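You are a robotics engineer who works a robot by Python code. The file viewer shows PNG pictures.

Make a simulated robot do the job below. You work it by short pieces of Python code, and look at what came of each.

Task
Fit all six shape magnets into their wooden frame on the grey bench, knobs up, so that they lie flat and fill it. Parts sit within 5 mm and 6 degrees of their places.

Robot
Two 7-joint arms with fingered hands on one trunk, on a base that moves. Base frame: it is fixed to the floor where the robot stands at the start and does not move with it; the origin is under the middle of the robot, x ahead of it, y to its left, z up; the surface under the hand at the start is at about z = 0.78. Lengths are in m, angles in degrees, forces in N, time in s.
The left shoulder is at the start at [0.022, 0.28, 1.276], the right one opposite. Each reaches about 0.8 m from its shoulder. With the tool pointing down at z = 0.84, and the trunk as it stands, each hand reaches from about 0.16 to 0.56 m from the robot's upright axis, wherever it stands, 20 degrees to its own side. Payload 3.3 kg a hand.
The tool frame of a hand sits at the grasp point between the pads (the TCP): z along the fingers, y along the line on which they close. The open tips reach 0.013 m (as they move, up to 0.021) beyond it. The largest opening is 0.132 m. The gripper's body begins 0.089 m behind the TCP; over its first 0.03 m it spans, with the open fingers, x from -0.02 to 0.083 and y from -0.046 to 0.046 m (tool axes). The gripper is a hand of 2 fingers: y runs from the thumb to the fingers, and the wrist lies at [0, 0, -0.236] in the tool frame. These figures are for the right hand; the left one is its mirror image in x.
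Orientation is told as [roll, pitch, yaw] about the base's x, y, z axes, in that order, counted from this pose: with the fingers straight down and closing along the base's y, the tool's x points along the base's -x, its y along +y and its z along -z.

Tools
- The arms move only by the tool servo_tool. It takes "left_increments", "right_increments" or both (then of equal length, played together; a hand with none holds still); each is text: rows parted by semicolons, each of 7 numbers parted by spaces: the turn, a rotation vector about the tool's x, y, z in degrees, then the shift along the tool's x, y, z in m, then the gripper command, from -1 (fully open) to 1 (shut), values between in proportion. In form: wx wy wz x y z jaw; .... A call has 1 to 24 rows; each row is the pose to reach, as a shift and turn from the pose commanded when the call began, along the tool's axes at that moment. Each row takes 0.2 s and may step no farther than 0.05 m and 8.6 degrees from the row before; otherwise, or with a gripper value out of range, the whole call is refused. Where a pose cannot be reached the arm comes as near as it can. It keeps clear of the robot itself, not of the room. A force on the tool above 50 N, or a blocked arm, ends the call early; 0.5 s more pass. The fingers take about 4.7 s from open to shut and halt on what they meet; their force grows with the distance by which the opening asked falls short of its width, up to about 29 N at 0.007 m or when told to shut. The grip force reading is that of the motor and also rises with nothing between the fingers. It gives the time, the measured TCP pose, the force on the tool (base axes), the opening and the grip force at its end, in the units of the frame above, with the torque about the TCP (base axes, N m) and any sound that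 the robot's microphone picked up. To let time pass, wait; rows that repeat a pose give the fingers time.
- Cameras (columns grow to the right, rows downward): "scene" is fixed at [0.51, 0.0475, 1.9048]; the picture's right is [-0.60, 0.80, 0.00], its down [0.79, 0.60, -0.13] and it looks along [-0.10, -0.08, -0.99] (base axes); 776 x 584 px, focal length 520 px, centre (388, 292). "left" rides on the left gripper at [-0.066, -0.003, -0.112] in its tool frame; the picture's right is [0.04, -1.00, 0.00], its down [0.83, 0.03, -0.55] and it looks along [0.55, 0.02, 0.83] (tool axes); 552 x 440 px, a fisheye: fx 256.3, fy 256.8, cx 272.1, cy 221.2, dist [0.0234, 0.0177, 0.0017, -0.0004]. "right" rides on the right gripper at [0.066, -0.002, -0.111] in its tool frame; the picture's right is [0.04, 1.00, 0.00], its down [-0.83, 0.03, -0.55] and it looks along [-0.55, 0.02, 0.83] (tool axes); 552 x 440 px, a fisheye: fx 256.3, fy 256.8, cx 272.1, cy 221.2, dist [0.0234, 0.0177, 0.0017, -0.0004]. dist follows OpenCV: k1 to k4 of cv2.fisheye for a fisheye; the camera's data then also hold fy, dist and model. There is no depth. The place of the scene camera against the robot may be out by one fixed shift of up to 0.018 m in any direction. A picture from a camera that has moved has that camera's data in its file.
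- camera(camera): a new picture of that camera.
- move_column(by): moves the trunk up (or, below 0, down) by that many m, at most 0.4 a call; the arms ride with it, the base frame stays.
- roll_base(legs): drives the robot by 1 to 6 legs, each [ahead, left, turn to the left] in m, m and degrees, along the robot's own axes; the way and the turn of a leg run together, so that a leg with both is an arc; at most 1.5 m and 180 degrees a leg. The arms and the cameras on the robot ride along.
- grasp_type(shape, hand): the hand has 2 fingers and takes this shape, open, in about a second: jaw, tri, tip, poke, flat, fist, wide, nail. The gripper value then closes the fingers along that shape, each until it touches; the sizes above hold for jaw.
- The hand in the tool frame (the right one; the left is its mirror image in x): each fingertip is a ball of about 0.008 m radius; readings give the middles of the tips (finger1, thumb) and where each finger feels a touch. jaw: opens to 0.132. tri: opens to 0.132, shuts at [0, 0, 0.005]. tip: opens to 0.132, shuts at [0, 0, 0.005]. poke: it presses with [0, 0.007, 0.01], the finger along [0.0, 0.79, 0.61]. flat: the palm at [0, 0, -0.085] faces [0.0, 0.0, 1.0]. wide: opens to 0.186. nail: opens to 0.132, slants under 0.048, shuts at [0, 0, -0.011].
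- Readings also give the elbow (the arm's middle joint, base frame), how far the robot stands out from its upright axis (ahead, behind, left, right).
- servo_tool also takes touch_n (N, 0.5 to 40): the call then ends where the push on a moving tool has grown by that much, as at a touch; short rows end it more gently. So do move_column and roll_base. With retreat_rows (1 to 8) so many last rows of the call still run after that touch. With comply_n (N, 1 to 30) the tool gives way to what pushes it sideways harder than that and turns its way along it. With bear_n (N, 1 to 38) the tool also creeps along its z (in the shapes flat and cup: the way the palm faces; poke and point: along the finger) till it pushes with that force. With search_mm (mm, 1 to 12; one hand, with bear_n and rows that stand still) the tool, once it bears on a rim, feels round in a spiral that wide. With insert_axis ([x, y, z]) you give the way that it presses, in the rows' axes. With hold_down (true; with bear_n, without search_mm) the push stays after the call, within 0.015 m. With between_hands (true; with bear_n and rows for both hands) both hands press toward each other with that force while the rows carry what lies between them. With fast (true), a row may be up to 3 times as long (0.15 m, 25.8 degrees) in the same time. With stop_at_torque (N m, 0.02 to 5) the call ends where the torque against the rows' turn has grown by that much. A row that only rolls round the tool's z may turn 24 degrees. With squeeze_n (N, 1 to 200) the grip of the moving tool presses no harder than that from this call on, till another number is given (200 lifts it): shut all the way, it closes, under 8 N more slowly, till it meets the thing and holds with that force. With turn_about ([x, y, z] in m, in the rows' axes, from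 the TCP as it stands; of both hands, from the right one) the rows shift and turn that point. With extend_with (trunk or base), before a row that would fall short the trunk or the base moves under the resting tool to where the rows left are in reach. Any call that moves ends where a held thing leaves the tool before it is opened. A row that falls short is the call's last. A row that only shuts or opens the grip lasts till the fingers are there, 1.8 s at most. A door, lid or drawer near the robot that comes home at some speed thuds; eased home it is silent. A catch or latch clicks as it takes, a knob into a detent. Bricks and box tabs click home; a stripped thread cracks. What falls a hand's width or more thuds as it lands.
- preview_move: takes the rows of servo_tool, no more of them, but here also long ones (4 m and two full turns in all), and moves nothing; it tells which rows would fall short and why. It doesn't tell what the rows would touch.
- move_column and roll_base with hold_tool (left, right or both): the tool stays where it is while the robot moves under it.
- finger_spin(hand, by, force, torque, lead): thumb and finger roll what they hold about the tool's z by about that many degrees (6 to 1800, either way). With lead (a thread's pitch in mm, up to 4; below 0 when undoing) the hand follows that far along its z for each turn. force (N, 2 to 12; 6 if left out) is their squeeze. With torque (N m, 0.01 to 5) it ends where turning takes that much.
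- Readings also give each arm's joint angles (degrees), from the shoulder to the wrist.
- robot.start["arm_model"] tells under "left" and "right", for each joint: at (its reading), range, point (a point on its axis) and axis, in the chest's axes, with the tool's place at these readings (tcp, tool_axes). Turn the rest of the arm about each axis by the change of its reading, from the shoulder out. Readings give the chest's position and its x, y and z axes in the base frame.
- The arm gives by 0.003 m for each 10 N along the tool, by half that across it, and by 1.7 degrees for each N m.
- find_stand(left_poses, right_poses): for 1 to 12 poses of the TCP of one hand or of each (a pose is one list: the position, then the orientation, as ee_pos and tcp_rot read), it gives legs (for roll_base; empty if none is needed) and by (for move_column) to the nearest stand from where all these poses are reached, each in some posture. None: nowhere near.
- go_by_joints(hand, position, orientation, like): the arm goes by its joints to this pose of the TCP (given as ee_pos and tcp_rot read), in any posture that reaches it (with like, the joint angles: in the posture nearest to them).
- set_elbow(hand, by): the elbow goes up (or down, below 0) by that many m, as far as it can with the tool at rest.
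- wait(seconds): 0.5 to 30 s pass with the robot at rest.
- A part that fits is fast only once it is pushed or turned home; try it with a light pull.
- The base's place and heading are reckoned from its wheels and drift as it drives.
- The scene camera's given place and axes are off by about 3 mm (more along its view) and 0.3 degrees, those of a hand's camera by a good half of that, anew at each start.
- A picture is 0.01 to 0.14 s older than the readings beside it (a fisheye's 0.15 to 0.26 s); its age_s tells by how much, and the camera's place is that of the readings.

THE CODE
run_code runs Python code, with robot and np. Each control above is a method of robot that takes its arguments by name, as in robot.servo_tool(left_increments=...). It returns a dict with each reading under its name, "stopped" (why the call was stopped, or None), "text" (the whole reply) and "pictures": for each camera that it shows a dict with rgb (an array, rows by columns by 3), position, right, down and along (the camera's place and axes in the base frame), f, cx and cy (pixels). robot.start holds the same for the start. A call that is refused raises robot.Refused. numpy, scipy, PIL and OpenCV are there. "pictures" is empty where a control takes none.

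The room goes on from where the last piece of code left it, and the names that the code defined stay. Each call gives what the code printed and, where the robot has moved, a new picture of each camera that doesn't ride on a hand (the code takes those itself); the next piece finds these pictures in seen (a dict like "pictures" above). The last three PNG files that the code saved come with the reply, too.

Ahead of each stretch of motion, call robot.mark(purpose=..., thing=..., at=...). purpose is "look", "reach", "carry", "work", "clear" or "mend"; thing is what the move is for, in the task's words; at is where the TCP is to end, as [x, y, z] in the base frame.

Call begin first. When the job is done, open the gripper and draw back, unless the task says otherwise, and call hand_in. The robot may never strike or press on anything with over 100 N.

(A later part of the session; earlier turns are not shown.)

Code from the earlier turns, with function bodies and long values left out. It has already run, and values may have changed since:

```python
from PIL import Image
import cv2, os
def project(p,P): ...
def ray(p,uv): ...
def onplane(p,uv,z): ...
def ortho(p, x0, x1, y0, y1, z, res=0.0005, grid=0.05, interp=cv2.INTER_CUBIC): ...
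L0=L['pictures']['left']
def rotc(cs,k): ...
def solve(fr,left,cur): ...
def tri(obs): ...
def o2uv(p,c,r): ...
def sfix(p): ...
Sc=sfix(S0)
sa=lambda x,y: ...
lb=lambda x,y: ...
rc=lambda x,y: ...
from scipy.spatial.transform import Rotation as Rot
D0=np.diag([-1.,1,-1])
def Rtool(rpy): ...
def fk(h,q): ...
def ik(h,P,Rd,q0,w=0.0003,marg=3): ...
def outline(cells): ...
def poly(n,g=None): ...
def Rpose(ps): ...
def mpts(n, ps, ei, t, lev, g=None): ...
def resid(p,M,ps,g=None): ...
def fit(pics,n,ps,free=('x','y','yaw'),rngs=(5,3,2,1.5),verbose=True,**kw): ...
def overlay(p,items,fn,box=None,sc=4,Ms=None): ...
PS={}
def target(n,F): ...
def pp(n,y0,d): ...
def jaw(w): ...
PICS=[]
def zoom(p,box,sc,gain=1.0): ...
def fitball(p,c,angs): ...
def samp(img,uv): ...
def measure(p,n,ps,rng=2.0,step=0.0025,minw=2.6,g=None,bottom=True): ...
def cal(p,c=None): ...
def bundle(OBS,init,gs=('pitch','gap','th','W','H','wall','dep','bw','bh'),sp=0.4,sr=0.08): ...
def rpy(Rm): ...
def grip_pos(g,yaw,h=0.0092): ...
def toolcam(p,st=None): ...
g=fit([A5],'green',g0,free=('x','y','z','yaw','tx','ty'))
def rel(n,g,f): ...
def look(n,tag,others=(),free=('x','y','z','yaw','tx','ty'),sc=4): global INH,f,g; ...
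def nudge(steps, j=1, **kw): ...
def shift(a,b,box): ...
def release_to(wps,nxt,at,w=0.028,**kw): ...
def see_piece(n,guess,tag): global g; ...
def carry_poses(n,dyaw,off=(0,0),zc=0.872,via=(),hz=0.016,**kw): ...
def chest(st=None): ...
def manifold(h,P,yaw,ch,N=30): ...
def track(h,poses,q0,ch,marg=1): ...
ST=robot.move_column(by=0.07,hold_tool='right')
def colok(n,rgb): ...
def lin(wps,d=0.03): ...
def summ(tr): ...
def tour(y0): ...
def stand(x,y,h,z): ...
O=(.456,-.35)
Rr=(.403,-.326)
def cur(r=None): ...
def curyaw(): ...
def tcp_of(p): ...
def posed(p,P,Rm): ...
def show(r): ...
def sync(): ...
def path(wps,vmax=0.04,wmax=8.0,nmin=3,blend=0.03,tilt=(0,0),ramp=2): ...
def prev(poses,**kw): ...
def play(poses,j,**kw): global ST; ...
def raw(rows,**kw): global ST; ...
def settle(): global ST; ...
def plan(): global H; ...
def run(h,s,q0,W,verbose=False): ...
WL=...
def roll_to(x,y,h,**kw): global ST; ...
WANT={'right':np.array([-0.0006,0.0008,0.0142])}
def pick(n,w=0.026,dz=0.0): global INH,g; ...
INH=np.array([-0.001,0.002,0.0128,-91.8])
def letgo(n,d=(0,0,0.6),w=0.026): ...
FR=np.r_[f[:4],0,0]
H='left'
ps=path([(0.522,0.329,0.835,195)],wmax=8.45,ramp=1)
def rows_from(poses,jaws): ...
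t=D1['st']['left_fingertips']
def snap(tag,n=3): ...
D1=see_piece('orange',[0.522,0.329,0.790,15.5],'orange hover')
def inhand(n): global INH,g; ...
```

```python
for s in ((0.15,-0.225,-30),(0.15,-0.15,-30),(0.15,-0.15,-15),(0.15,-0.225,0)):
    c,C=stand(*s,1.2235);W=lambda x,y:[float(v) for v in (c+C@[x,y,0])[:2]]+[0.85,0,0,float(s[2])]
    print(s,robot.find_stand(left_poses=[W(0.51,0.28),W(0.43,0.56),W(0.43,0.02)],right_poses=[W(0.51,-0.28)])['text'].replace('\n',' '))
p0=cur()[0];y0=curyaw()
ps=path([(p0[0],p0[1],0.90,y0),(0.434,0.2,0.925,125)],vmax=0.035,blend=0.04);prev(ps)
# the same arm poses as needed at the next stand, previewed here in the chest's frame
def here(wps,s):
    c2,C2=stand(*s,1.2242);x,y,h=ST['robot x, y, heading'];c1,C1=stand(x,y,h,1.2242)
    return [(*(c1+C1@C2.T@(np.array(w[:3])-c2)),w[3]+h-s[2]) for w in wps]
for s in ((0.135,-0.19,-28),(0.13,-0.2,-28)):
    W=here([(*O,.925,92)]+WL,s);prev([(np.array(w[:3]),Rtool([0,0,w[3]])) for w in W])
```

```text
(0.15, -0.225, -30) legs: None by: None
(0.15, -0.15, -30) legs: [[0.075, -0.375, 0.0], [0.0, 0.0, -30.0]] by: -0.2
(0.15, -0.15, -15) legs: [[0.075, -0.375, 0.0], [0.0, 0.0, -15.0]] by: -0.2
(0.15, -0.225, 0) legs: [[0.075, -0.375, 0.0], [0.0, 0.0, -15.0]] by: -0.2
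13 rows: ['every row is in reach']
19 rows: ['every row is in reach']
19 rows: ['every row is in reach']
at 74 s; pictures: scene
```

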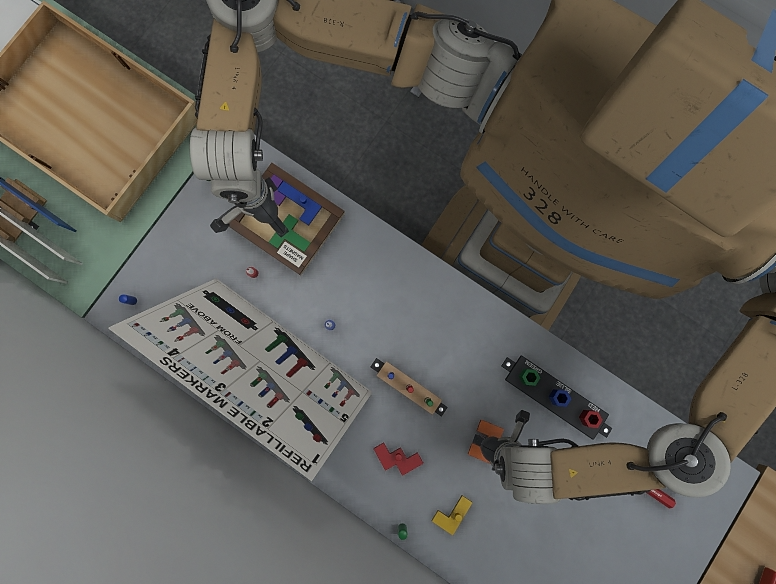

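```python
T=target('orange',FR)
robot.mark(purpose='carry',thing='orange shape magnet',at=[float(T[0]),float(T[1]),0.816])
play(ps,1)
roll_to(0.135,-0.195,-28)
D5=snap('orange high');Image.fromarray(D5['rgb']).resize((1104,880),Image.BICUBIC).save('b.png')
f=fit([D5],'frame',FR,free=('x','y','yaw'),rngs=(12,8,5,3));f=fit([D5],'frame',f,free=('x','y','z','yaw'),rngs=(3,2))
overlay(D5,[('frame',f)],'a.png',sc=4,Ms=fit.Ms)
```

```text
13 rows: ['every row is in reach']
t 77.2 stopped None | pos [0.4341, 0.1979, 0.923] rot [0.0, -0.3, 125.0] F [0.6, 0.0, -0.3] w 0.0096 gf 11.8
  q [108.6, -10.2, -112.9, 85.0, -65.5, 19.4, 36.8] tips [[-0.0004, 0.0109, 0.005], [0.0003, -0.0116, 0.0045]] touch [[0.0017, 0.0064, 0.0024], [0.0016, -0.0066, 0.0026]] chest [0.0858, 0.1571, 1.2212]
t 79.9 stopped None | pos [0.4555, -0.3539, 0.9231] rot [-0.1, -0.3, 92.7] F [-0.5, -0.5, -0.6] w 0.0096 gf 12.0
  q [108.6, -10.2, -112.9, 84.9, -65.5, 19.4, 36.9] tips [[-0.0004, 0.0109, 0.005], [0.0003, -0.0116, 0.0045]] touch [[0.0009, 0.0059, 0.003], [0.0012, -0.0073, 0.0032]] chest [0.1387, -0.2016, 1.2225]
  base [0.1343, -0.193, -28.3]
frame pose [ 0.4007 -0.3093  0.8025] [2.28 0.   0.  ] {} N 289 px 0.65 sd [0.08 0.16 0.08]
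frame pose [ 0.4006 -0.3098  0.8011] [2.5 0.  0. ] {} N 253 px 0.22 sd [0.03 0.07 0.07 0.02]
at 80 s; pictures: scene, b.png, a.png
```

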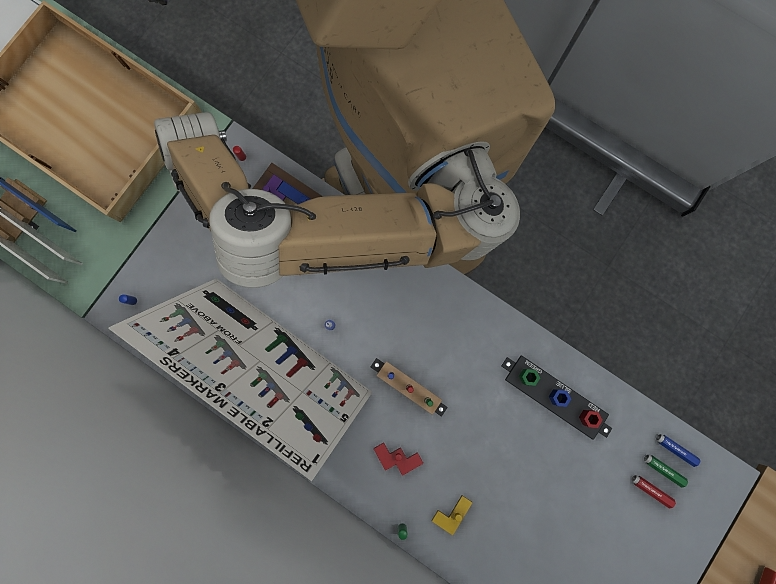

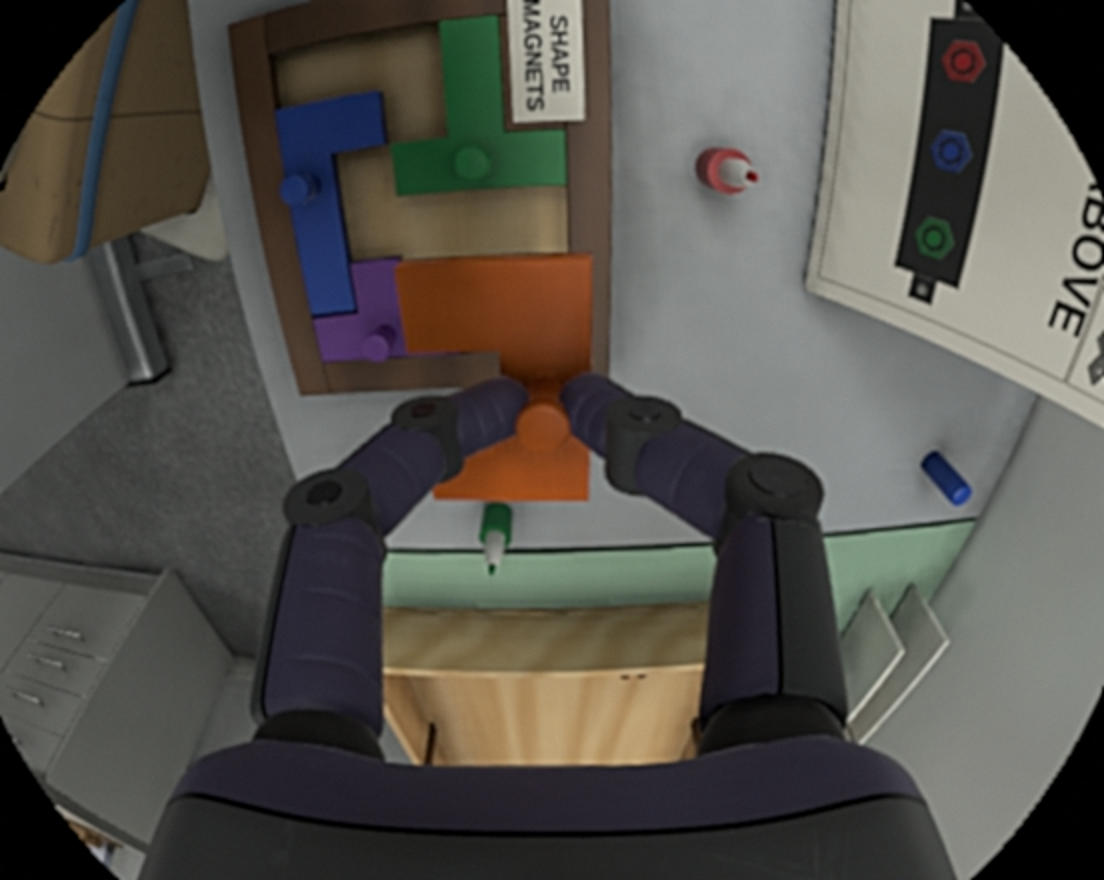

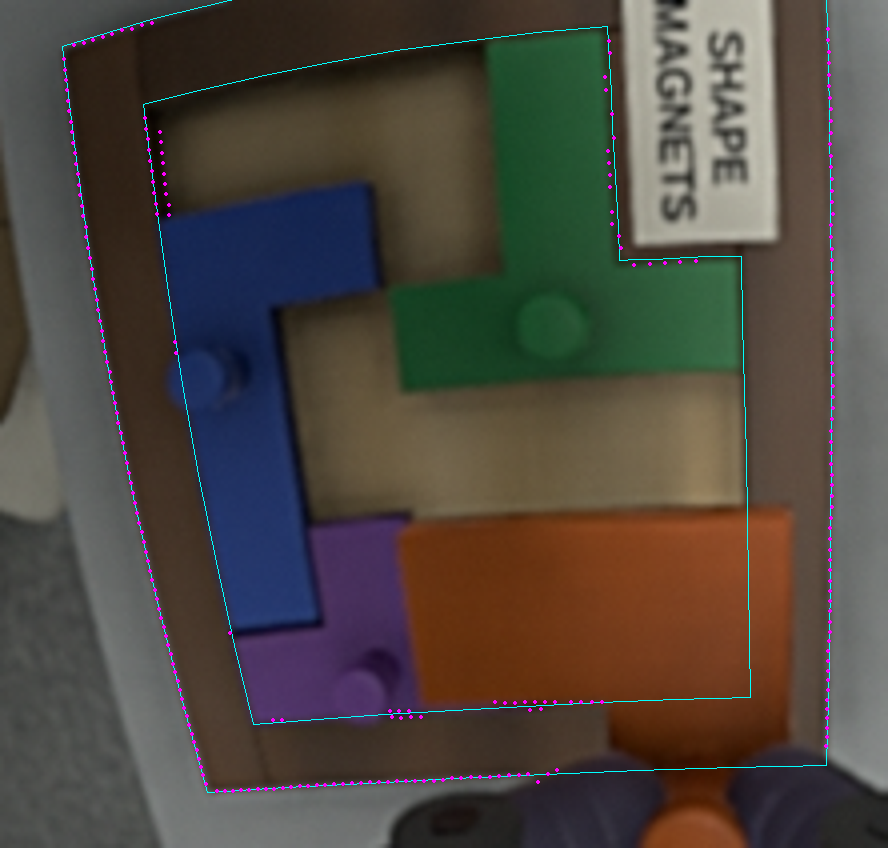

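```python
FR=np.r_[f[:4],0,0]
P,Rm=tcp_of(D5);g=fit([D5],'orange',np.r_[P+Rm@INH[:3],rpy(Rm)[2]+INH[3]],free=('x','y','z','yaw','tx','ty'))
g=fit([D5],'orange',g[:4],free=('x','y','z','yaw'))
INH=np.r_[Rm.T@(g[:3]-P),g[3]-rpy(Rm)[2]];print(INH)
d,a=rel('orange',g,f)
p0=cur()[0];y0=curyaw();q=p0+Rpose(FR)@(np.array([-0.0005,0.0005,0.0125])-d)
play(path([(*q,y0-a)],vmax=0.025),1);settle()
D6=look('orange','orange over',others=['green','purple','blue'])
g2=fit([D6],'orange',np.r_[g[:4],f[4:]],free=('x','y','z','yaw'));rel('orange',g2,f)
```

```text
orange pose [ 0.4561 -0.3537  0.909 ] [272.03   0.26  -2.74] {} N 81 px 0.27 sd [0.05 0.07 0.22 0.11 0.21 0.35]
orange pose [ 0.4562 -0.3538  0.9085] [271.61   0.     0.  ] {} N 83 px 0.49 sd [0.19 0.16 0.39 0.35]
[  0.00154832  -0.00073101   0.01456655 178.85583976]
  orange off its place (frame axes, mm): [  2.05  -7.66 107.42] yaw -0.89 tilt [0. 0.]
6 rows: ['every row is in reach']
t 81.7 stopped None | pos [0.4534, -0.3435, 0.8271] rot [0.4, 0.0, 93.7] F [-0.1, 0.0, -0.7] w 0.0096 gf 12.1
  q [95.4, -11.6, -120.2, 80.6, -59.5, 9.1, 35.5] tips [[-0.0004, 0.0109, 0.005], [0.0003, -0.0116, 0.0045]] touch [[0.0016, 0.0054, 0.0027], [0.001, -0.0069, 0.003]] chest [0.1399, -0.2007, 1.2231]
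  mean force [0.02, 0.08, -0.79]
frame pose [ 0.4004 -0.3091  0.8012] [2.19 0.26 0.1 ] {} N 204 px 0.12 sd [0.01 0.04 0.02 0.01 0.02 0.02]
orange pose [ 0.4524 -0.3448  0.8142] [272.78  -0.19  -1.82] {} N 70 px 0.21 sd [0.04 0.08 0.19 0.07 0.15 0.24]
  in tool [ 0.0014 -0.0007  0.0135] 179.2
  orange off its place (frame axes, mm): [-1.07  1.01 13.07] yaw 0.60 tilt [-0.45 -1.91]
green pose [ 0.4262 -0.2942  0.8012] [-87.91   0.26   0.1 ] {} N 49 px 0.37 sd [0.13 0.1  0.19]
  green off its place (frame axes, mm): [0.53 1.   0.02] yaw -0.10 tilt [0. 0.]
purple pose [ 0.3761 -0.3756  0.8009] [92.38  0.26  0.1 ] {} N 46 px 0.26 sd [0.1  0.08 0.2 ]
  purple off its place (frame axes, mm): [-1.06 -1.02 -0.25] yaw 0.19 tilt [0. 0.]
blue pose [ 0.3471 -0.2985  0.8013] [92.37  0.26  0.1 ] {} N 98 px 0.25 sd [0.04 0.06 0.08]
  blue off its place (frame axes, mm): [-1.24 -0.36  0.14] yaw 0.18 tilt [0. 0.]
orange pose [ 0.4526 -0.3449  0.8137] [272.61   0.26   0.1 ] {} N 69 px 0.45 sd [0.1  0.13 0.34 0.19]
  orange off its place (frame axes, mm): [-0.9   0.98 12.58] yaw 0.43 tilt [0. 0.]
at 82 s; pictures: scene, a.png
```

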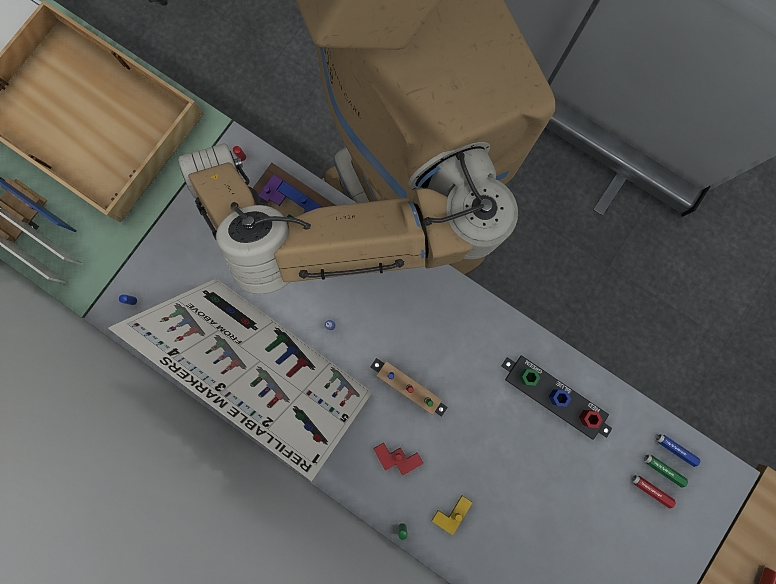

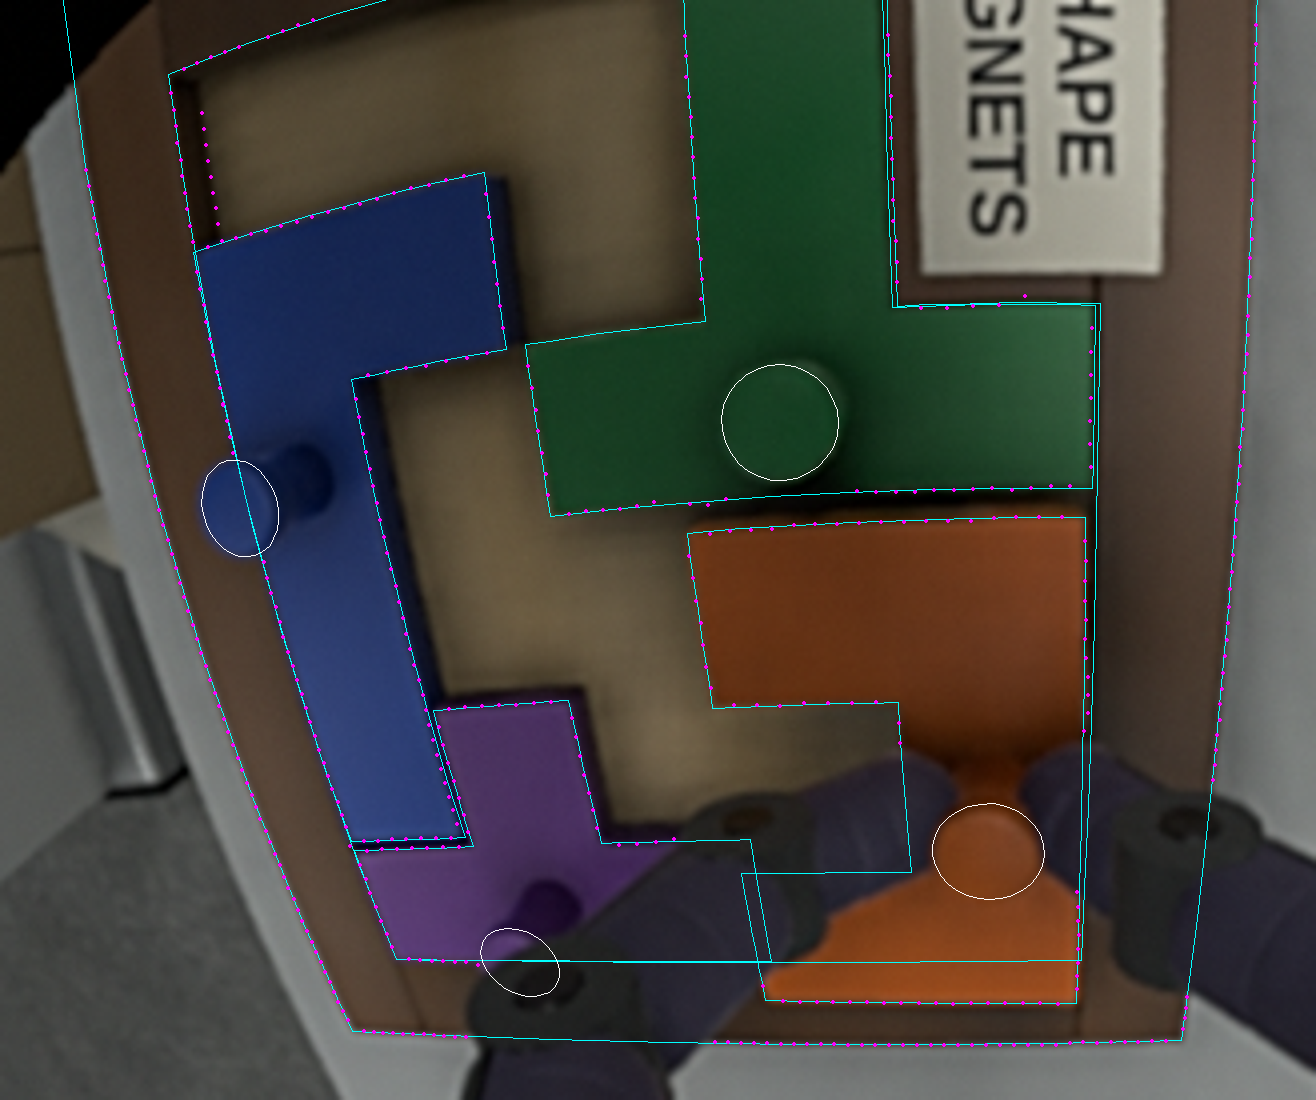

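```python
FR=np.r_[f[:4],0,0];INH=np.array([0.0014,-0.0007,0.0137,179.1])
nudge([(0.4,-0.5,-2,-0.55),(0.4,-0.5,-5,-0.55),(0.4,-0.5,-8,-0.55),(0.6,-0.6,-10,-0.55)],touch_n=3)
settle()
D7=look('orange','orange in',others=['green','purple','blue'])
```

```text
t 83.9 stopped stopped in row 4 (left hand): the force on the tool changed by as much as was asked; the commanded pose now lies on the row's line, as far along as the tool got | pos [0.4556, -0.3463, 0.8198] rot [0.4, -0.1, 93.3] F [-1.4, 0.6, 1.2] w 0.0096 gf 12.1
  q [94.3, -12.2, -121.2, 78.4, -58.9, 9.3, 33.9] tips [[-0.0004, 0.0109, 0.005], [0.0003, -0.0116, 0.0045]] touch [[0.0004, 0.0054, 0.0047], [0.0003, -0.0078, 0.0023]] chest [0.1395, -0.2006, 1.2231]
   ["stopped in row 4 (left hand): the force on the tool changed by as much as was asked; the commanded pose now lies on the row's line, as far along as the tool got"]
  mean force [-1.4, 0.13, 1.38]
frame pose [ 0.4009 -0.3089  0.7995] [2.36 0.21 0.03] {} N 197 px 0.12 sd [0.01 0.05 0.02 0.01 0.02 0.02]
orange pose [ 0.4549 -0.3467  0.8049] [272.69  -0.13  -2.43] {} N 70 px 0.11 sd [0.02 0.03 0.09 0.04 0.07 0.12]
  in tool [ 0.0013 -0.0004  0.0133] 179.45
  orange off its place (frame axes, mm): [ 0.72 -1.26  5.43] yaw 0.33 tilt [-0.34 -2.46]
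green pose [ 0.4266 -0.2943  0.7995] [-87.78   0.21   0.03] {} N 65 px 0.36 sd [0.1  0.06 0.14]
  green off its place (frame axes, mm): [0.47 0.66 0.04] yaw -0.14 tilt [0. 0.]
purple pose [ 0.377  -0.3757  0.7993] [92.87  0.21  0.03] {} N 45 px 0.23 sd [0.08 0.07 0.14]
  purple off its place (frame axes, mm): [-0.85 -1.2  -0.22] yaw 0.50 tilt [0. 0.]
blue pose [ 0.3477 -0.299   0.7996] [92.58  0.21  0.03] {} N 99 px 0.21 sd [0.03 0.04 0.06]
  blue off its place (frame axes, mm): [-1.19 -0.76  0.07] yaw 0.21 tilt [0. 0.]
at 84 s; pictures: scene, a.png
```

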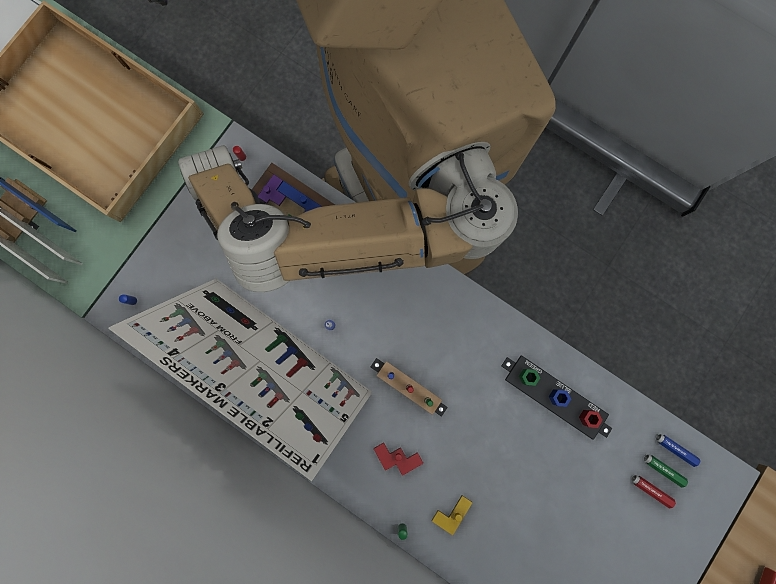

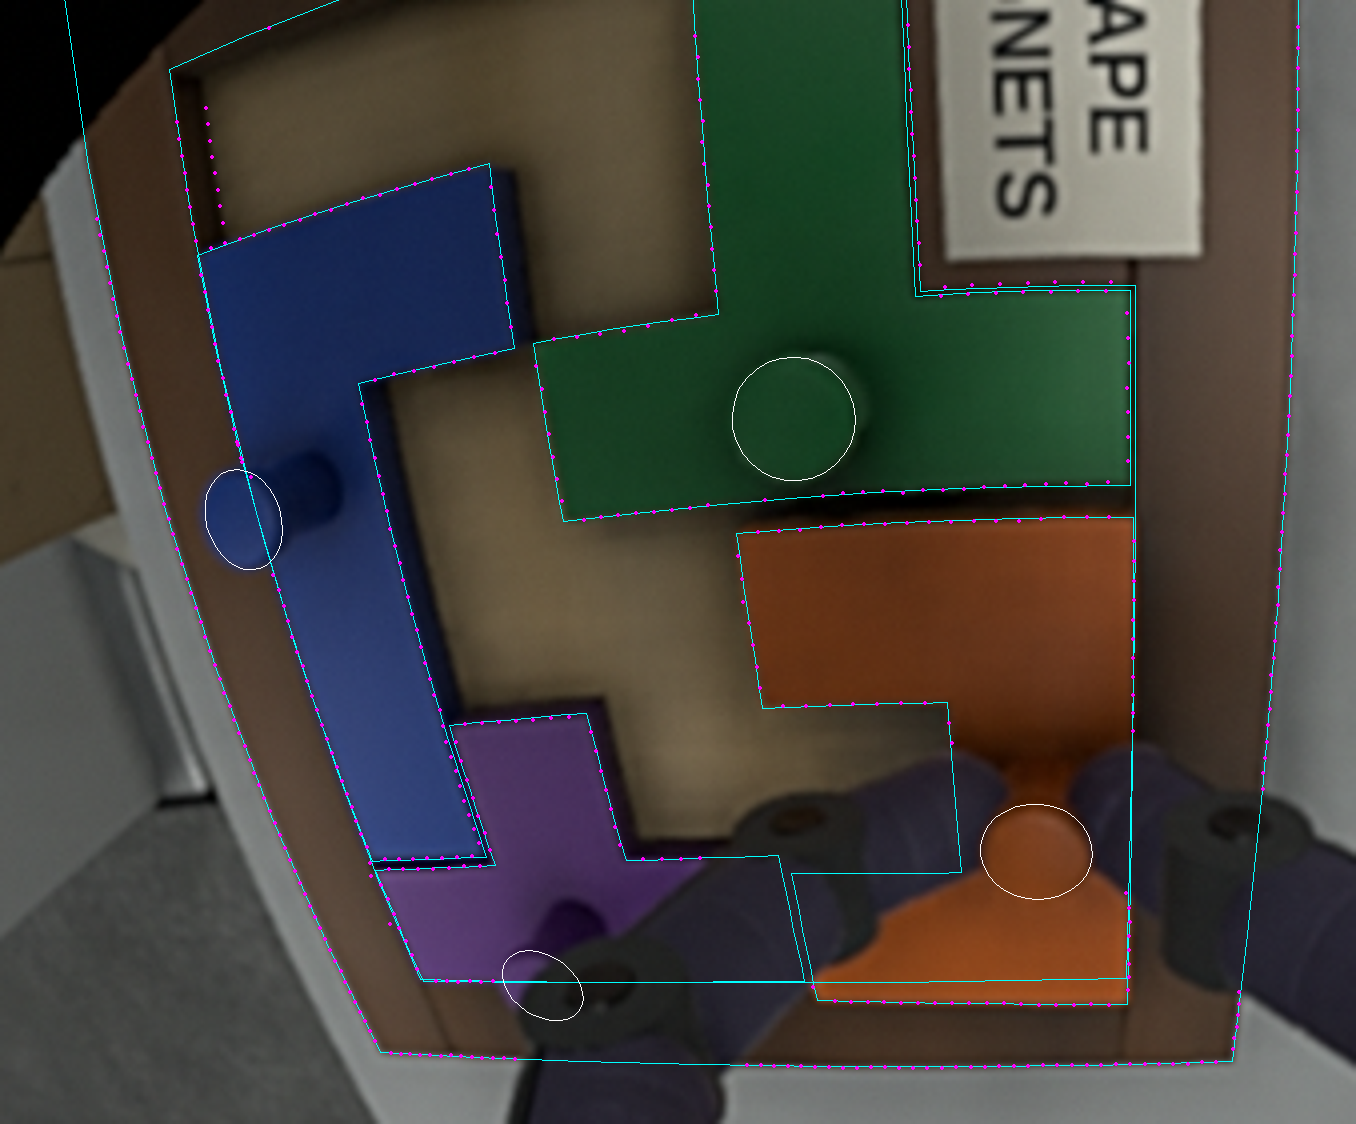

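```python
nudge([(-0.7,0.6,-1.5,-0.1),(-0.7,0.8,-3.5,-0.2),(-0.5,0.8,-5.2,-0.2)],touch_n=6,squeeze_n=6)
settle()
D8=look('orange','orange seated',others=['green','purple','blue'])
```

```text
t 85.5 stopped None | pos [0.4539, -0.3455, 0.815] rot [0.2, 0.0, 93.0] F [-0.3, 0.2, 0.2] w 0.0085 gf 6.2
  q [93.6, -12.3, -121.6, 78.6, -58.5, 8.4, 33.9] tips [[-0.0004, 0.0109, 0.005], [-0.0002, -0.0133, 0.0043]] touch [[0.0018, 0.0054, 0.0042], [0.0011, -0.0078, 0.0023]] chest [0.1398, -0.2008, 1.2231]
  mean force [-0.03, -0.49, 0.48]
frame pose [ 0.4005 -0.3096  0.8002] [ 2.29  0.34 -0.01] {} N 209 px 0.14 sd [0.02 0.05 0.03 0.02 0.02 0.02]
orange pose [ 0.4523 -0.3459  0.8003] [272.63   0.3   -0.88] {} N 86 px 0.21 sd [0.04 0.07 0.18 0.09 0.15 0.27]
  in tool [ 0.0011 -0.0005  0.0134] 179.76
  orange off its place (frame axes, mm): [-1.25  0.39  0.06] yaw 0.34 tilt [-0.04 -0.88]
green pose [ 0.4264 -0.2946  0.8003] [-87.65   0.34  -0.01] {} N 55 px 0.38 sd [0.11 0.08 0.17]
  green off its place (frame axes, mm): [0.64 1.03 0.08] yaw 0.06 tilt [0. 0.]
purple pose [ 0.3763 -0.3761  0.7998] [92.6   0.34 -0.01] {} N 45 px 0.23 sd [0.08 0.07 0.15]
  purple off its place (frame axes, mm): [-1.01 -1.   -0.38] yaw 0.30 tilt [0. 0.]
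blue pose [ 0.3472 -0.2992  0.8003] [92.43  0.34 -0.01] {} N 99 px 0.2 sd [0.03 0.04 0.06]
  blue off its place (frame axes, mm): [-1.19 -0.38  0.06] yaw 0.13 tilt [0. 0.]
at 86 s; pictures: scene, a.png
```

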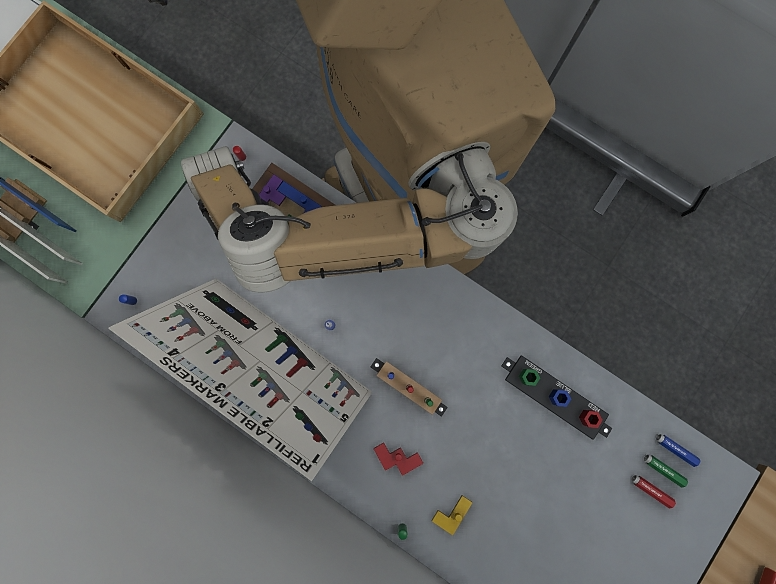

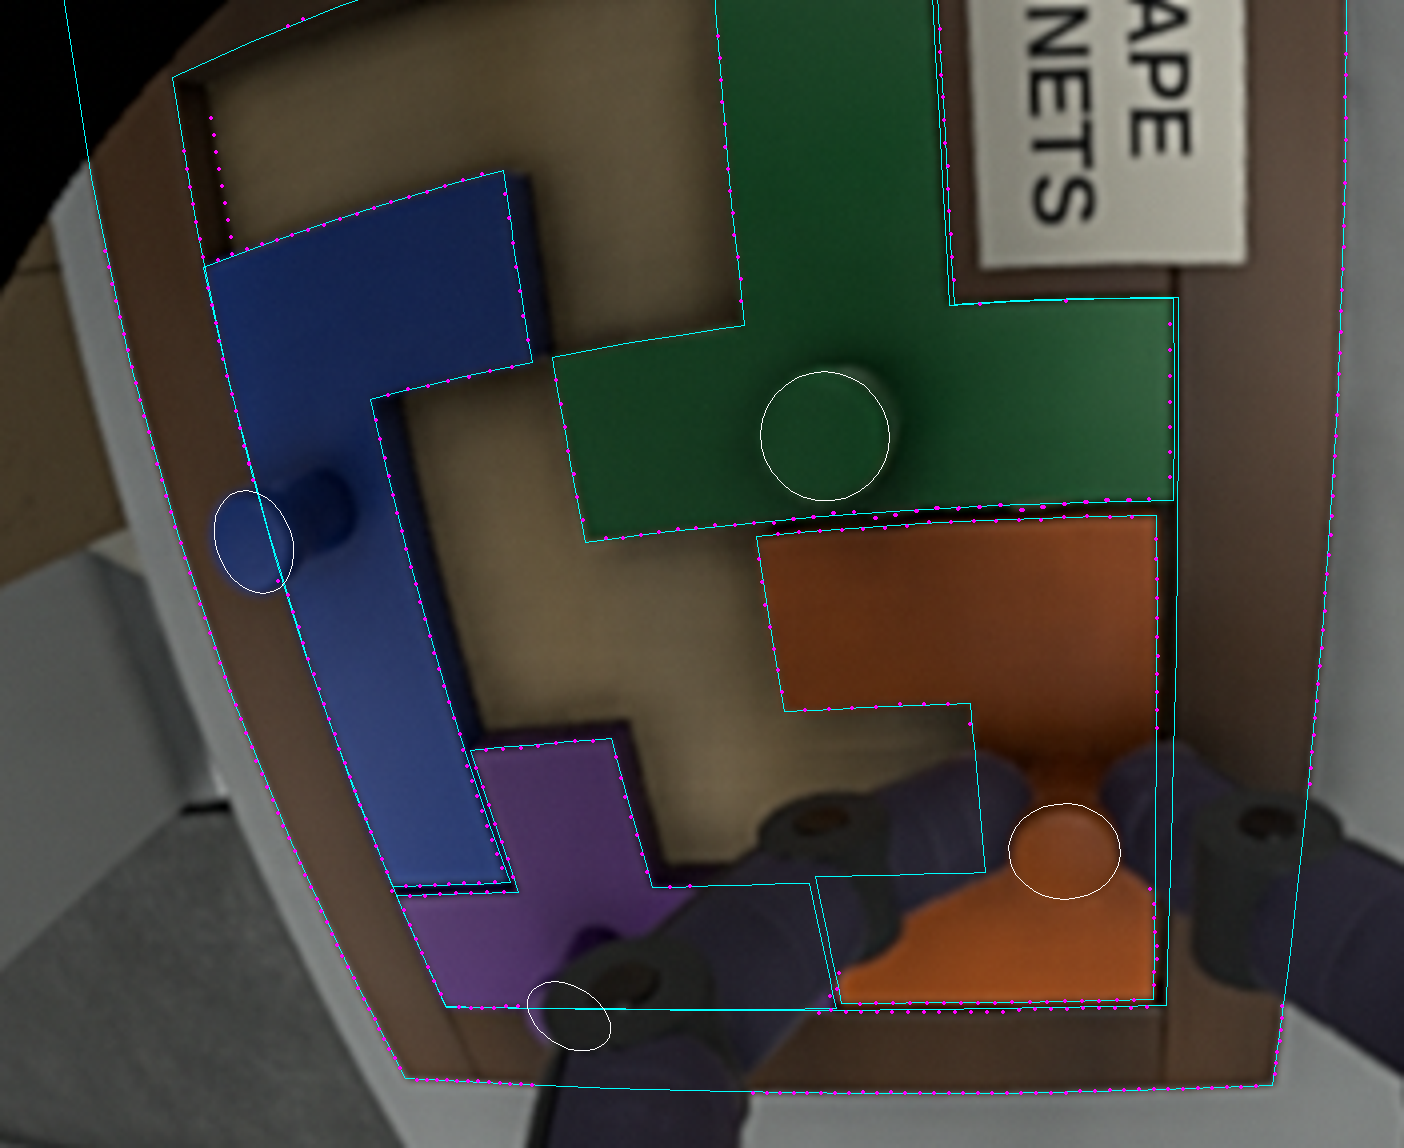

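```python
nudge([(1.4,-0.4,0.2,-0.1),(2.3,-0.6,0.3,-0.2)],squeeze_n=4)
settle()
D9=look('orange','orange snug',others=['green','purple','blue'])
```

```text
t 86.9 stopped None | pos [0.4552, -0.3447, 0.8142] rot [0.3, 0.1, 93.0] F [-1.9, 0.2, 0.0] w 0.0094 gf 4.4
  q [93.7, -12.2, -121.6, 78.2, -58.5, 8.7, 33.5] tips [[0.0001, 0.0119, 0.0051], [-0.0002, -0.0133, 0.0043]] touch [[0.0006, 0.0058, 0.0046], [0.0006, -0.0065, 0.0021]] chest [0.1396, -0.2008, 1.2231]
  mean force [-1.41, 0.33, 0.06]
frame pose [ 0.4004 -0.3094  0.7998] [2.39 0.27 0.04] {} N 202 px 0.13 sd [0.01 0.06 0.03 0.01 0.02 0.02]
orange pose [ 0.4541 -0.3463  0.7996] [272.45   0.05  -0.52] {} N 82 px 0.23 sd [0.04 0.08 0.22 0.07 0.15 0.34]
  in tool [0.0013 0.0001 0.0143] 179.5
  orange off its place (frame axes, mm): [ 0.55 -0.39 -0.24] yaw 0.05 tilt [-0.21 -0.56]
green pose [ 0.4261 -0.2944  0.7999] [-87.78   0.27   0.04] {} N 53 px 0.27 sd [0.07 0.04 0.09]
  green off its place (frame axes, mm): [0.5  1.03 0.04] yaw -0.17 tilt [0. 0.]
purple pose [ 0.3763 -0.376   0.7995] [92.62  0.27  0.04] {} N 44 px 0.17 sd [0.06 0.04 0.1 ]
  purple off its place (frame axes, mm): [-1.04 -1.01 -0.28] yaw 0.23 tilt [0. 0.]
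blue pose [ 0.3471 -0.2991  0.7999] [92.56  0.27  0.04] {} N 99 px 0.18 sd [0.02 0.03 0.05]
  blue off its place (frame axes, mm): [-1.22 -0.36  0.09] yaw 0.17 tilt [0. 0.]
at 87 s; pictures: scene, a.png
```

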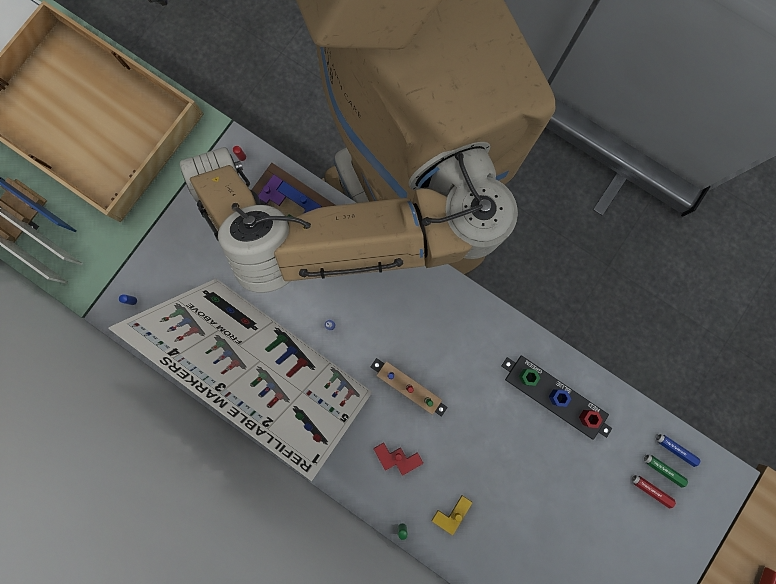

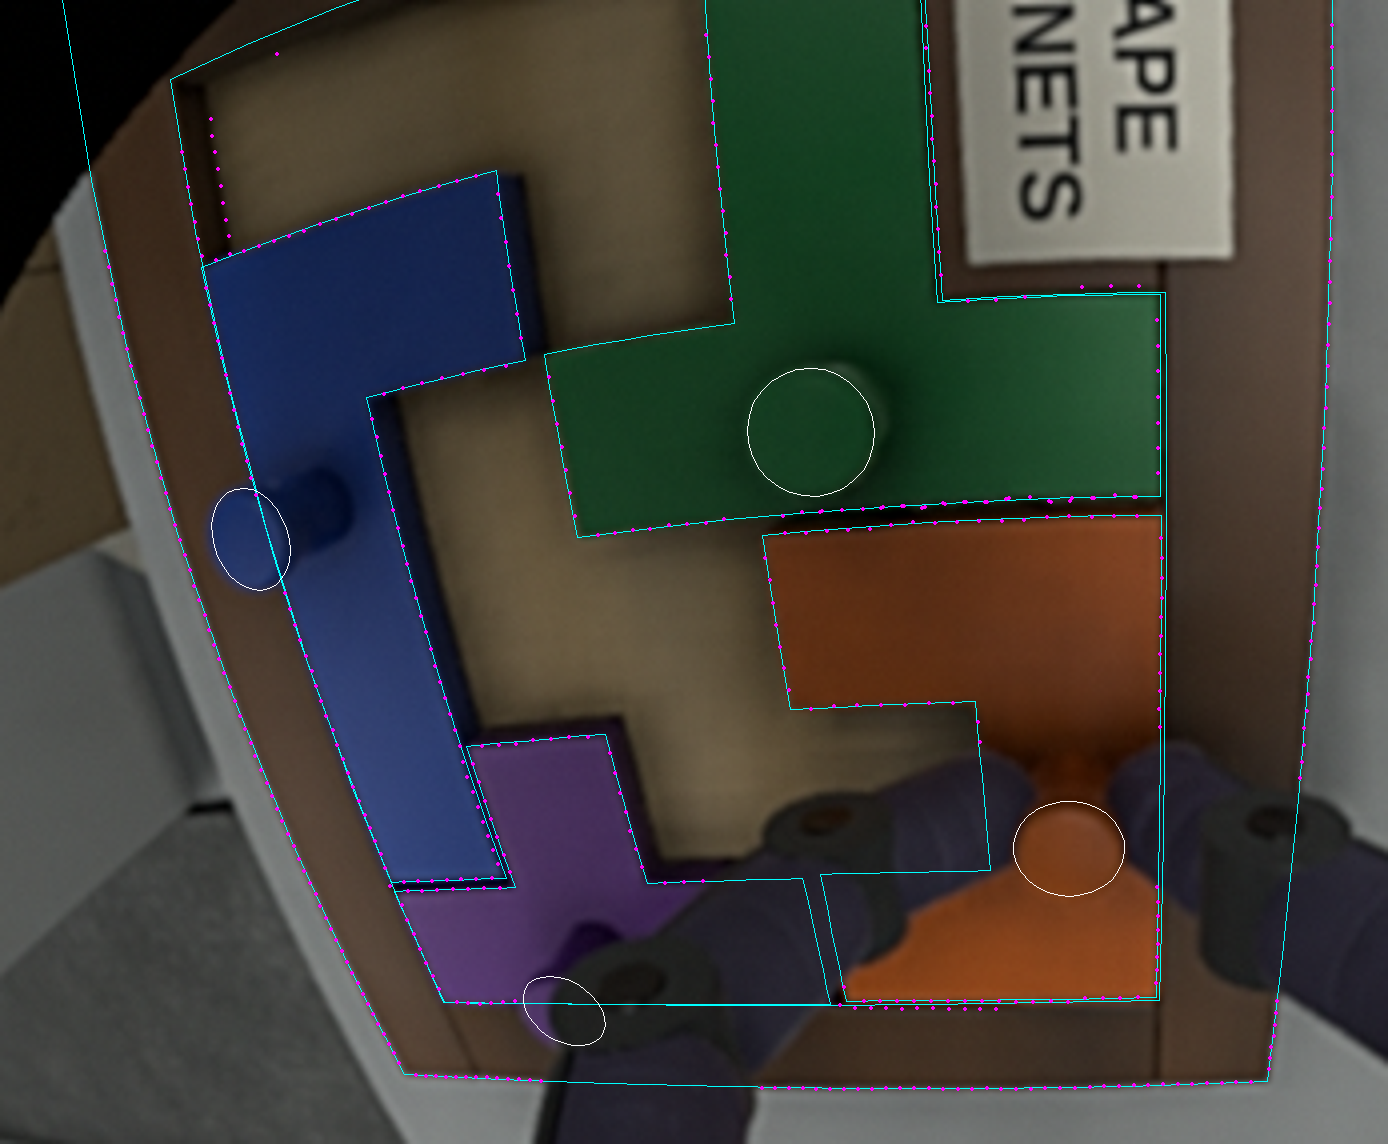

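```python
letgo('orange',(0,0,0))
D10=look(None,'orange released',others=['green','purple','blue','orange']);FR=np.r_[f[:4],0,0]
from scipy.spatial import cKDTree
u,v=np.meshgrid(np.linspace(0,1,85),np.linspace(0,1,60));u=u.ravel()[:,None];v=v.ravel()[:,None]
b0=np.array([0.591,0.068,0.783]);bd=b0+u*np.array([0.015,-0.42,0])+v*np.array([0.148,0.007,0.261])
side=b0+v*np.array([0.148,0.007,0])+u*v*np.array([0,0,0.261])
zz=np.linspace(0,1,20)[:,None];col=lambda x,y,h:np.array([x,y,0.783])+zz*np.array([0,0,h-0.783])
OB={'board':(cKDTree(np.r_[bd,side]),0.002),'sticks':(cKDTree(np.r_[col(.531,.169,.88),col(.533,.122,.88),col(.535,.075,.88)]),0.006),
 'tips':(cKDTree(np.r_[col(.541,-.297,.828),col(.531,-.091,.828),col(.765,.277,.835)]),0.01)}
def clear(poses,n=None):
    pts=[([0,s*y,z],r) for s in(-1,1) for y,z,r in((0.021,0.005,0.009),(0.04,-0.02,0.013),(0.055,-0.045,0.015),(0.045,-0.09,0.02))]+[([-0.066,0,-0.112],0.028),([0,0,-0.13],0.05),([0,0,-0.2],0.06),([0,0,-0.236],0.075)]
    if n:
        V=poly(n);V=np.c_[V,np.full(len(V),-0.008)]@Rot.from_euler('z',INH[3],degrees=True).as_matrix().T@D0+INH[:3];pts+=[(x,0.0) for x in V]
    X=np.array([p for p,r in pts],float);Rr_=np.array([r for p,r in pts]);seq=[cur()]+list(poses);A=[P+X@Rm.T for P,Rm in seq]
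    A=[a+(b-a)*t for a,b in zip(A[:-1],A[1:]) for t in (.25,.5,.75,1)]
    print('  clearance mm',{k:round(1e3*min((t.query(a)[0]-Rr_-r).min() for a in A)) for k,(t,r) in OB.items()})
p0=cur()[0];y0=curyaw();RD=(0.657,0.191)
ps=path([(p0[0],p0[1],0.88,y0),(0.53,-0.12,0.925,112),(0.595,0.11,0.925,145),(*RD,0.92,156),(*RD,0.832,156)],vmax=0.042,blend=[0.035,0.1,0.05,0.03]);prev(ps);clear(ps)
print(track('left',ps,ST['left_joint angles'],chest())[::2].round(0))
```

```text
t 88.5 stopped None | pos [0.4556, -0.3446, 0.8141] rot [0.2, 0.1, 93.0] F [-1.3, 1.1, 0.5] w 0.0255 gf 0.1
  q [93.7, -12.2, -121.7, 78.2, -58.5, 8.6, 33.5] tips [[0.0004, 0.0204, 0.006], [-0.0001, -0.022, 0.0056]] touch None chest [0.1398, -0.2008, 1.2231]
frame pose [ 0.4001 -0.3094  0.7999] [2.37 0.26 0.07] {} N 206 px 0.14 sd [0.02 0.06 0.03 0.01 0.02 0.03]
green pose [ 0.4258 -0.2944  0.7999] [-87.87   0.26   0.07] {} N 55 px 0.36 sd [0.12 0.07 0.18]
  green off its place (frame axes, mm): [0.4  1.01 0.03] yaw -0.24 tilt [0. 0.]
purple pose [ 0.376  -0.376   0.7996] [92.63  0.26  0.07] {} N 45 px 0.19 sd [0.06 0.04 0.09]
  purple off its place (frame axes, mm): [-1.05 -1.05 -0.26] yaw 0.26 tilt [0. 0.]
blue pose [ 0.3468 -0.2991  0.8   ] [92.55  0.26  0.07] {} N 99 px 0.17 sd [0.02 0.03 0.04]
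  blue off its place (frame axes, mm): [-1.23 -0.4   0.11] yaw 0.18 tilt [0. 0.]
orange pose [ 0.4539 -0.3461  0.7996] [-87.64   0.26   0.07] {} N 90 px 0.25 sd [0.03 0.04 0.07]
  orange off its place (frame axes, mm): [ 0.61 -0.25 -0.23] yaw -0.01 tilt [0. 0.]
19 rows: ['left hand would fall short: row 15 (row 15: joint 3, 5 at its end (1 is at the shoulder); short by 0.032 m and 4.0 degrees; another posture of the arm reaches the last pose; with extend_with the robot looks for a place from which the rows are in reach)']
  clearance mm {'board': 52, 'sticks': 42, 'tips': 39}
[[  95.  -12. -121.   78.  -59.   10.   33.    0.    0.]
 [ 103.   -4. -115.   91.  -63.   11.   39.    0.    0.]
 [ 106.   12. -115.  109.  -64.    7.   46.    0.    0.]
 [ 110.   28. -118.  122.  -66.    5.   48.    0.    0.]
 [ 115.   45. -122.  128.  -68.    4.   46.    0.    0.]
 [ 120.   63. -126.  129.  -74.    4.   40.    0.    0.]
 [ 125.   79. -128.  121.  -83.    3.   30.    0.    0.]
 [ 141.   83. -146.  103.  -83.    4.   16.    2.    0.]
 [ 128.   81. -146.   88.  -70.    6.   10.    0.    0.]
 [ 116.   78. -146.   86.  -59.    8.   12.    0.    0.]]
at 89 s; pictures: scene, a.png
```

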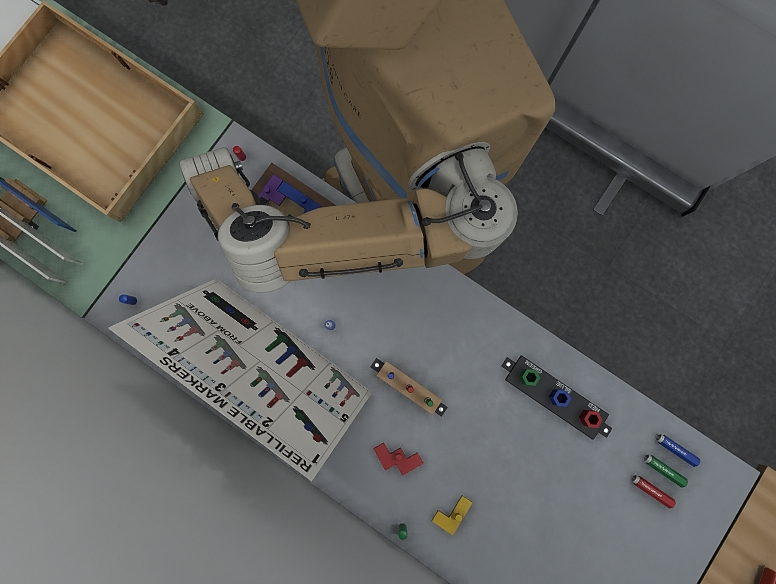

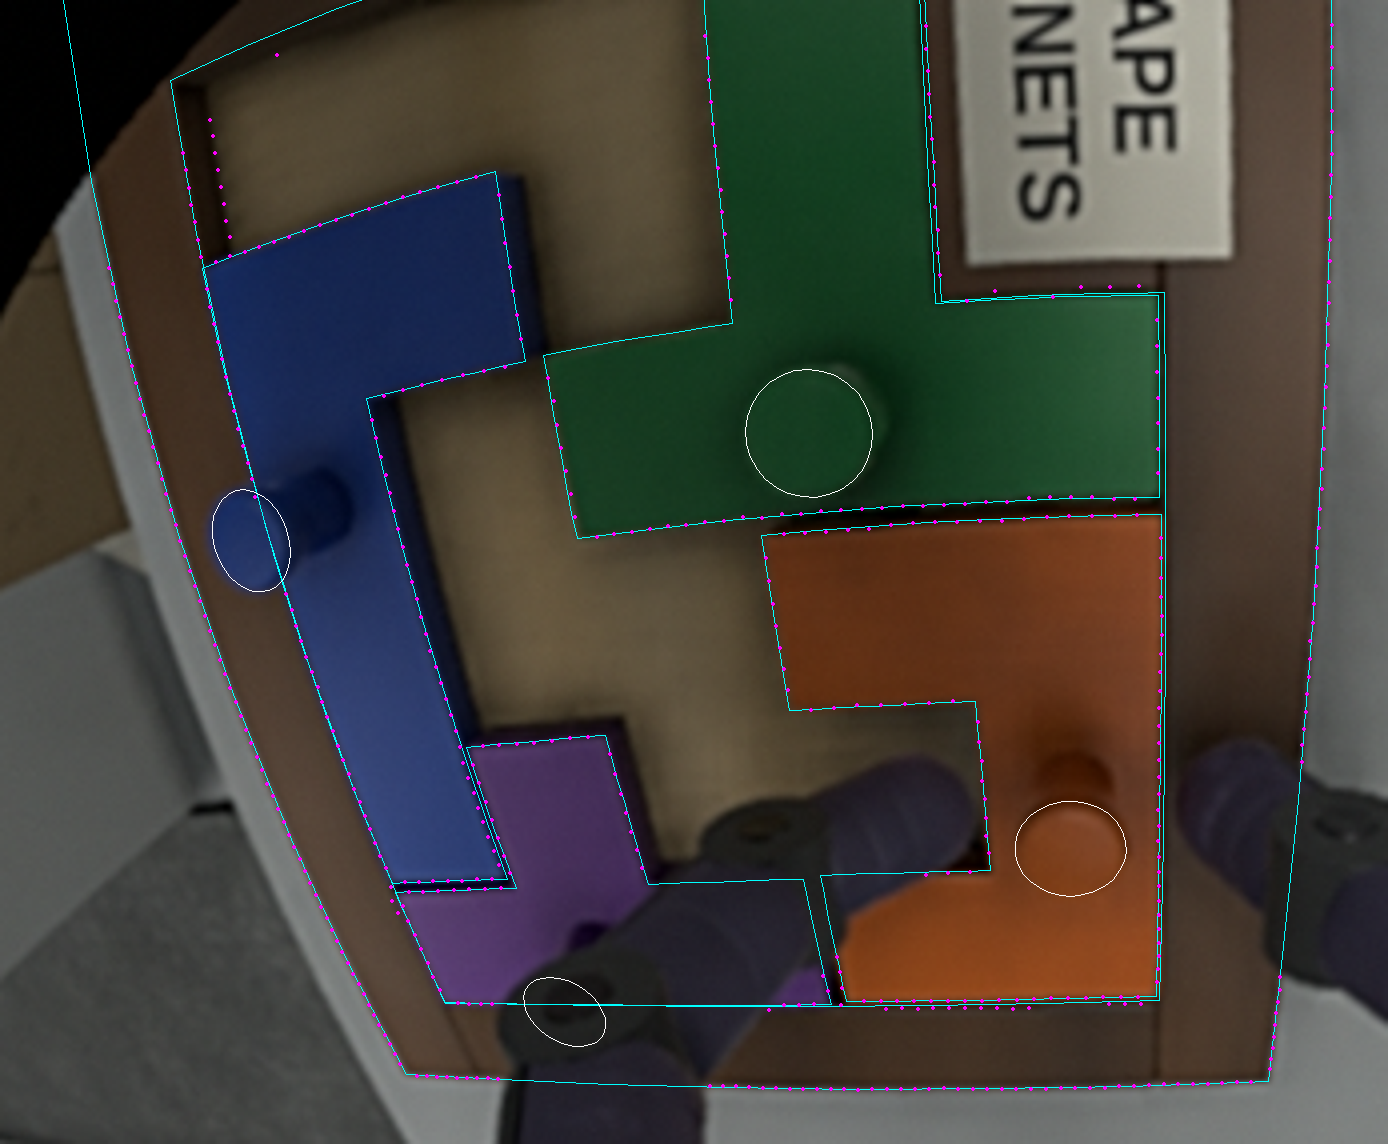

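```python
INH=np.array([0,0,0.014,180.])
for v1,v2,zr in (((0.55,-0.08,0.915),(0.615,0.10,0.905),0.88),((0.55,-0.08,0.92),(0.61,0.10,0.912),0.89),((0.55,-0.08,0.905),(0.61,0.11,0.895),0.87)):
    W1=[(p0[0],p0[1],0.88,y0),(*v1,115),(*v2,145),(*RD,zr,156),(*RD,0.832,156)]
    ps=path(W1,vmax=0.042,blend=[0.035,0.1,0.05,0.025]);prev(ps);clear(ps)
    W2=[(*RD,.803,156),(*RD,zr,156),(*v2,130),(*v1,80),(*Rr,.87,2.5),(*Rr,.83,2.5)]
    prev([(np.array(w[:3]),Rtool([0,0,w[3]])) for w in W1+W2])
    sv=ST;ST=dict(ST);ST['left_ee_pos']=[*RD,.803];ST['left_tcp_rot']=[0,0,156];clear(path(W2[1:],blend=[0.03,0.05,0.1,0.025]),'red');ST=sv
```

```text
19 rows: ['every row is in reach']
  clearance mm {'board': 27, 'sticks': 48, 'tips': 39}
11 rows: ['every row is in reach']
  clearance mm {'board': 0, 'sticks': 43, 'tips': 48}
19 rows: ['every row is in reach']
  clearance mm {'board': 33, 'sticks': 48, 'tips': 39}
11 rows: ['every row is in reach']
  clearance mm {'board': 5, 'sticks': 41, 'tips': 51}
18 rows: ['every row is in reach']
  clearance mm {'board': 28, 'sticks': 39, 'tips': 39}
11 rows: ['every row is in reach']
  clearance mm {'board': 1, 'sticks': 32, 'tips': 40}
at 89 s; pictures: scene
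```

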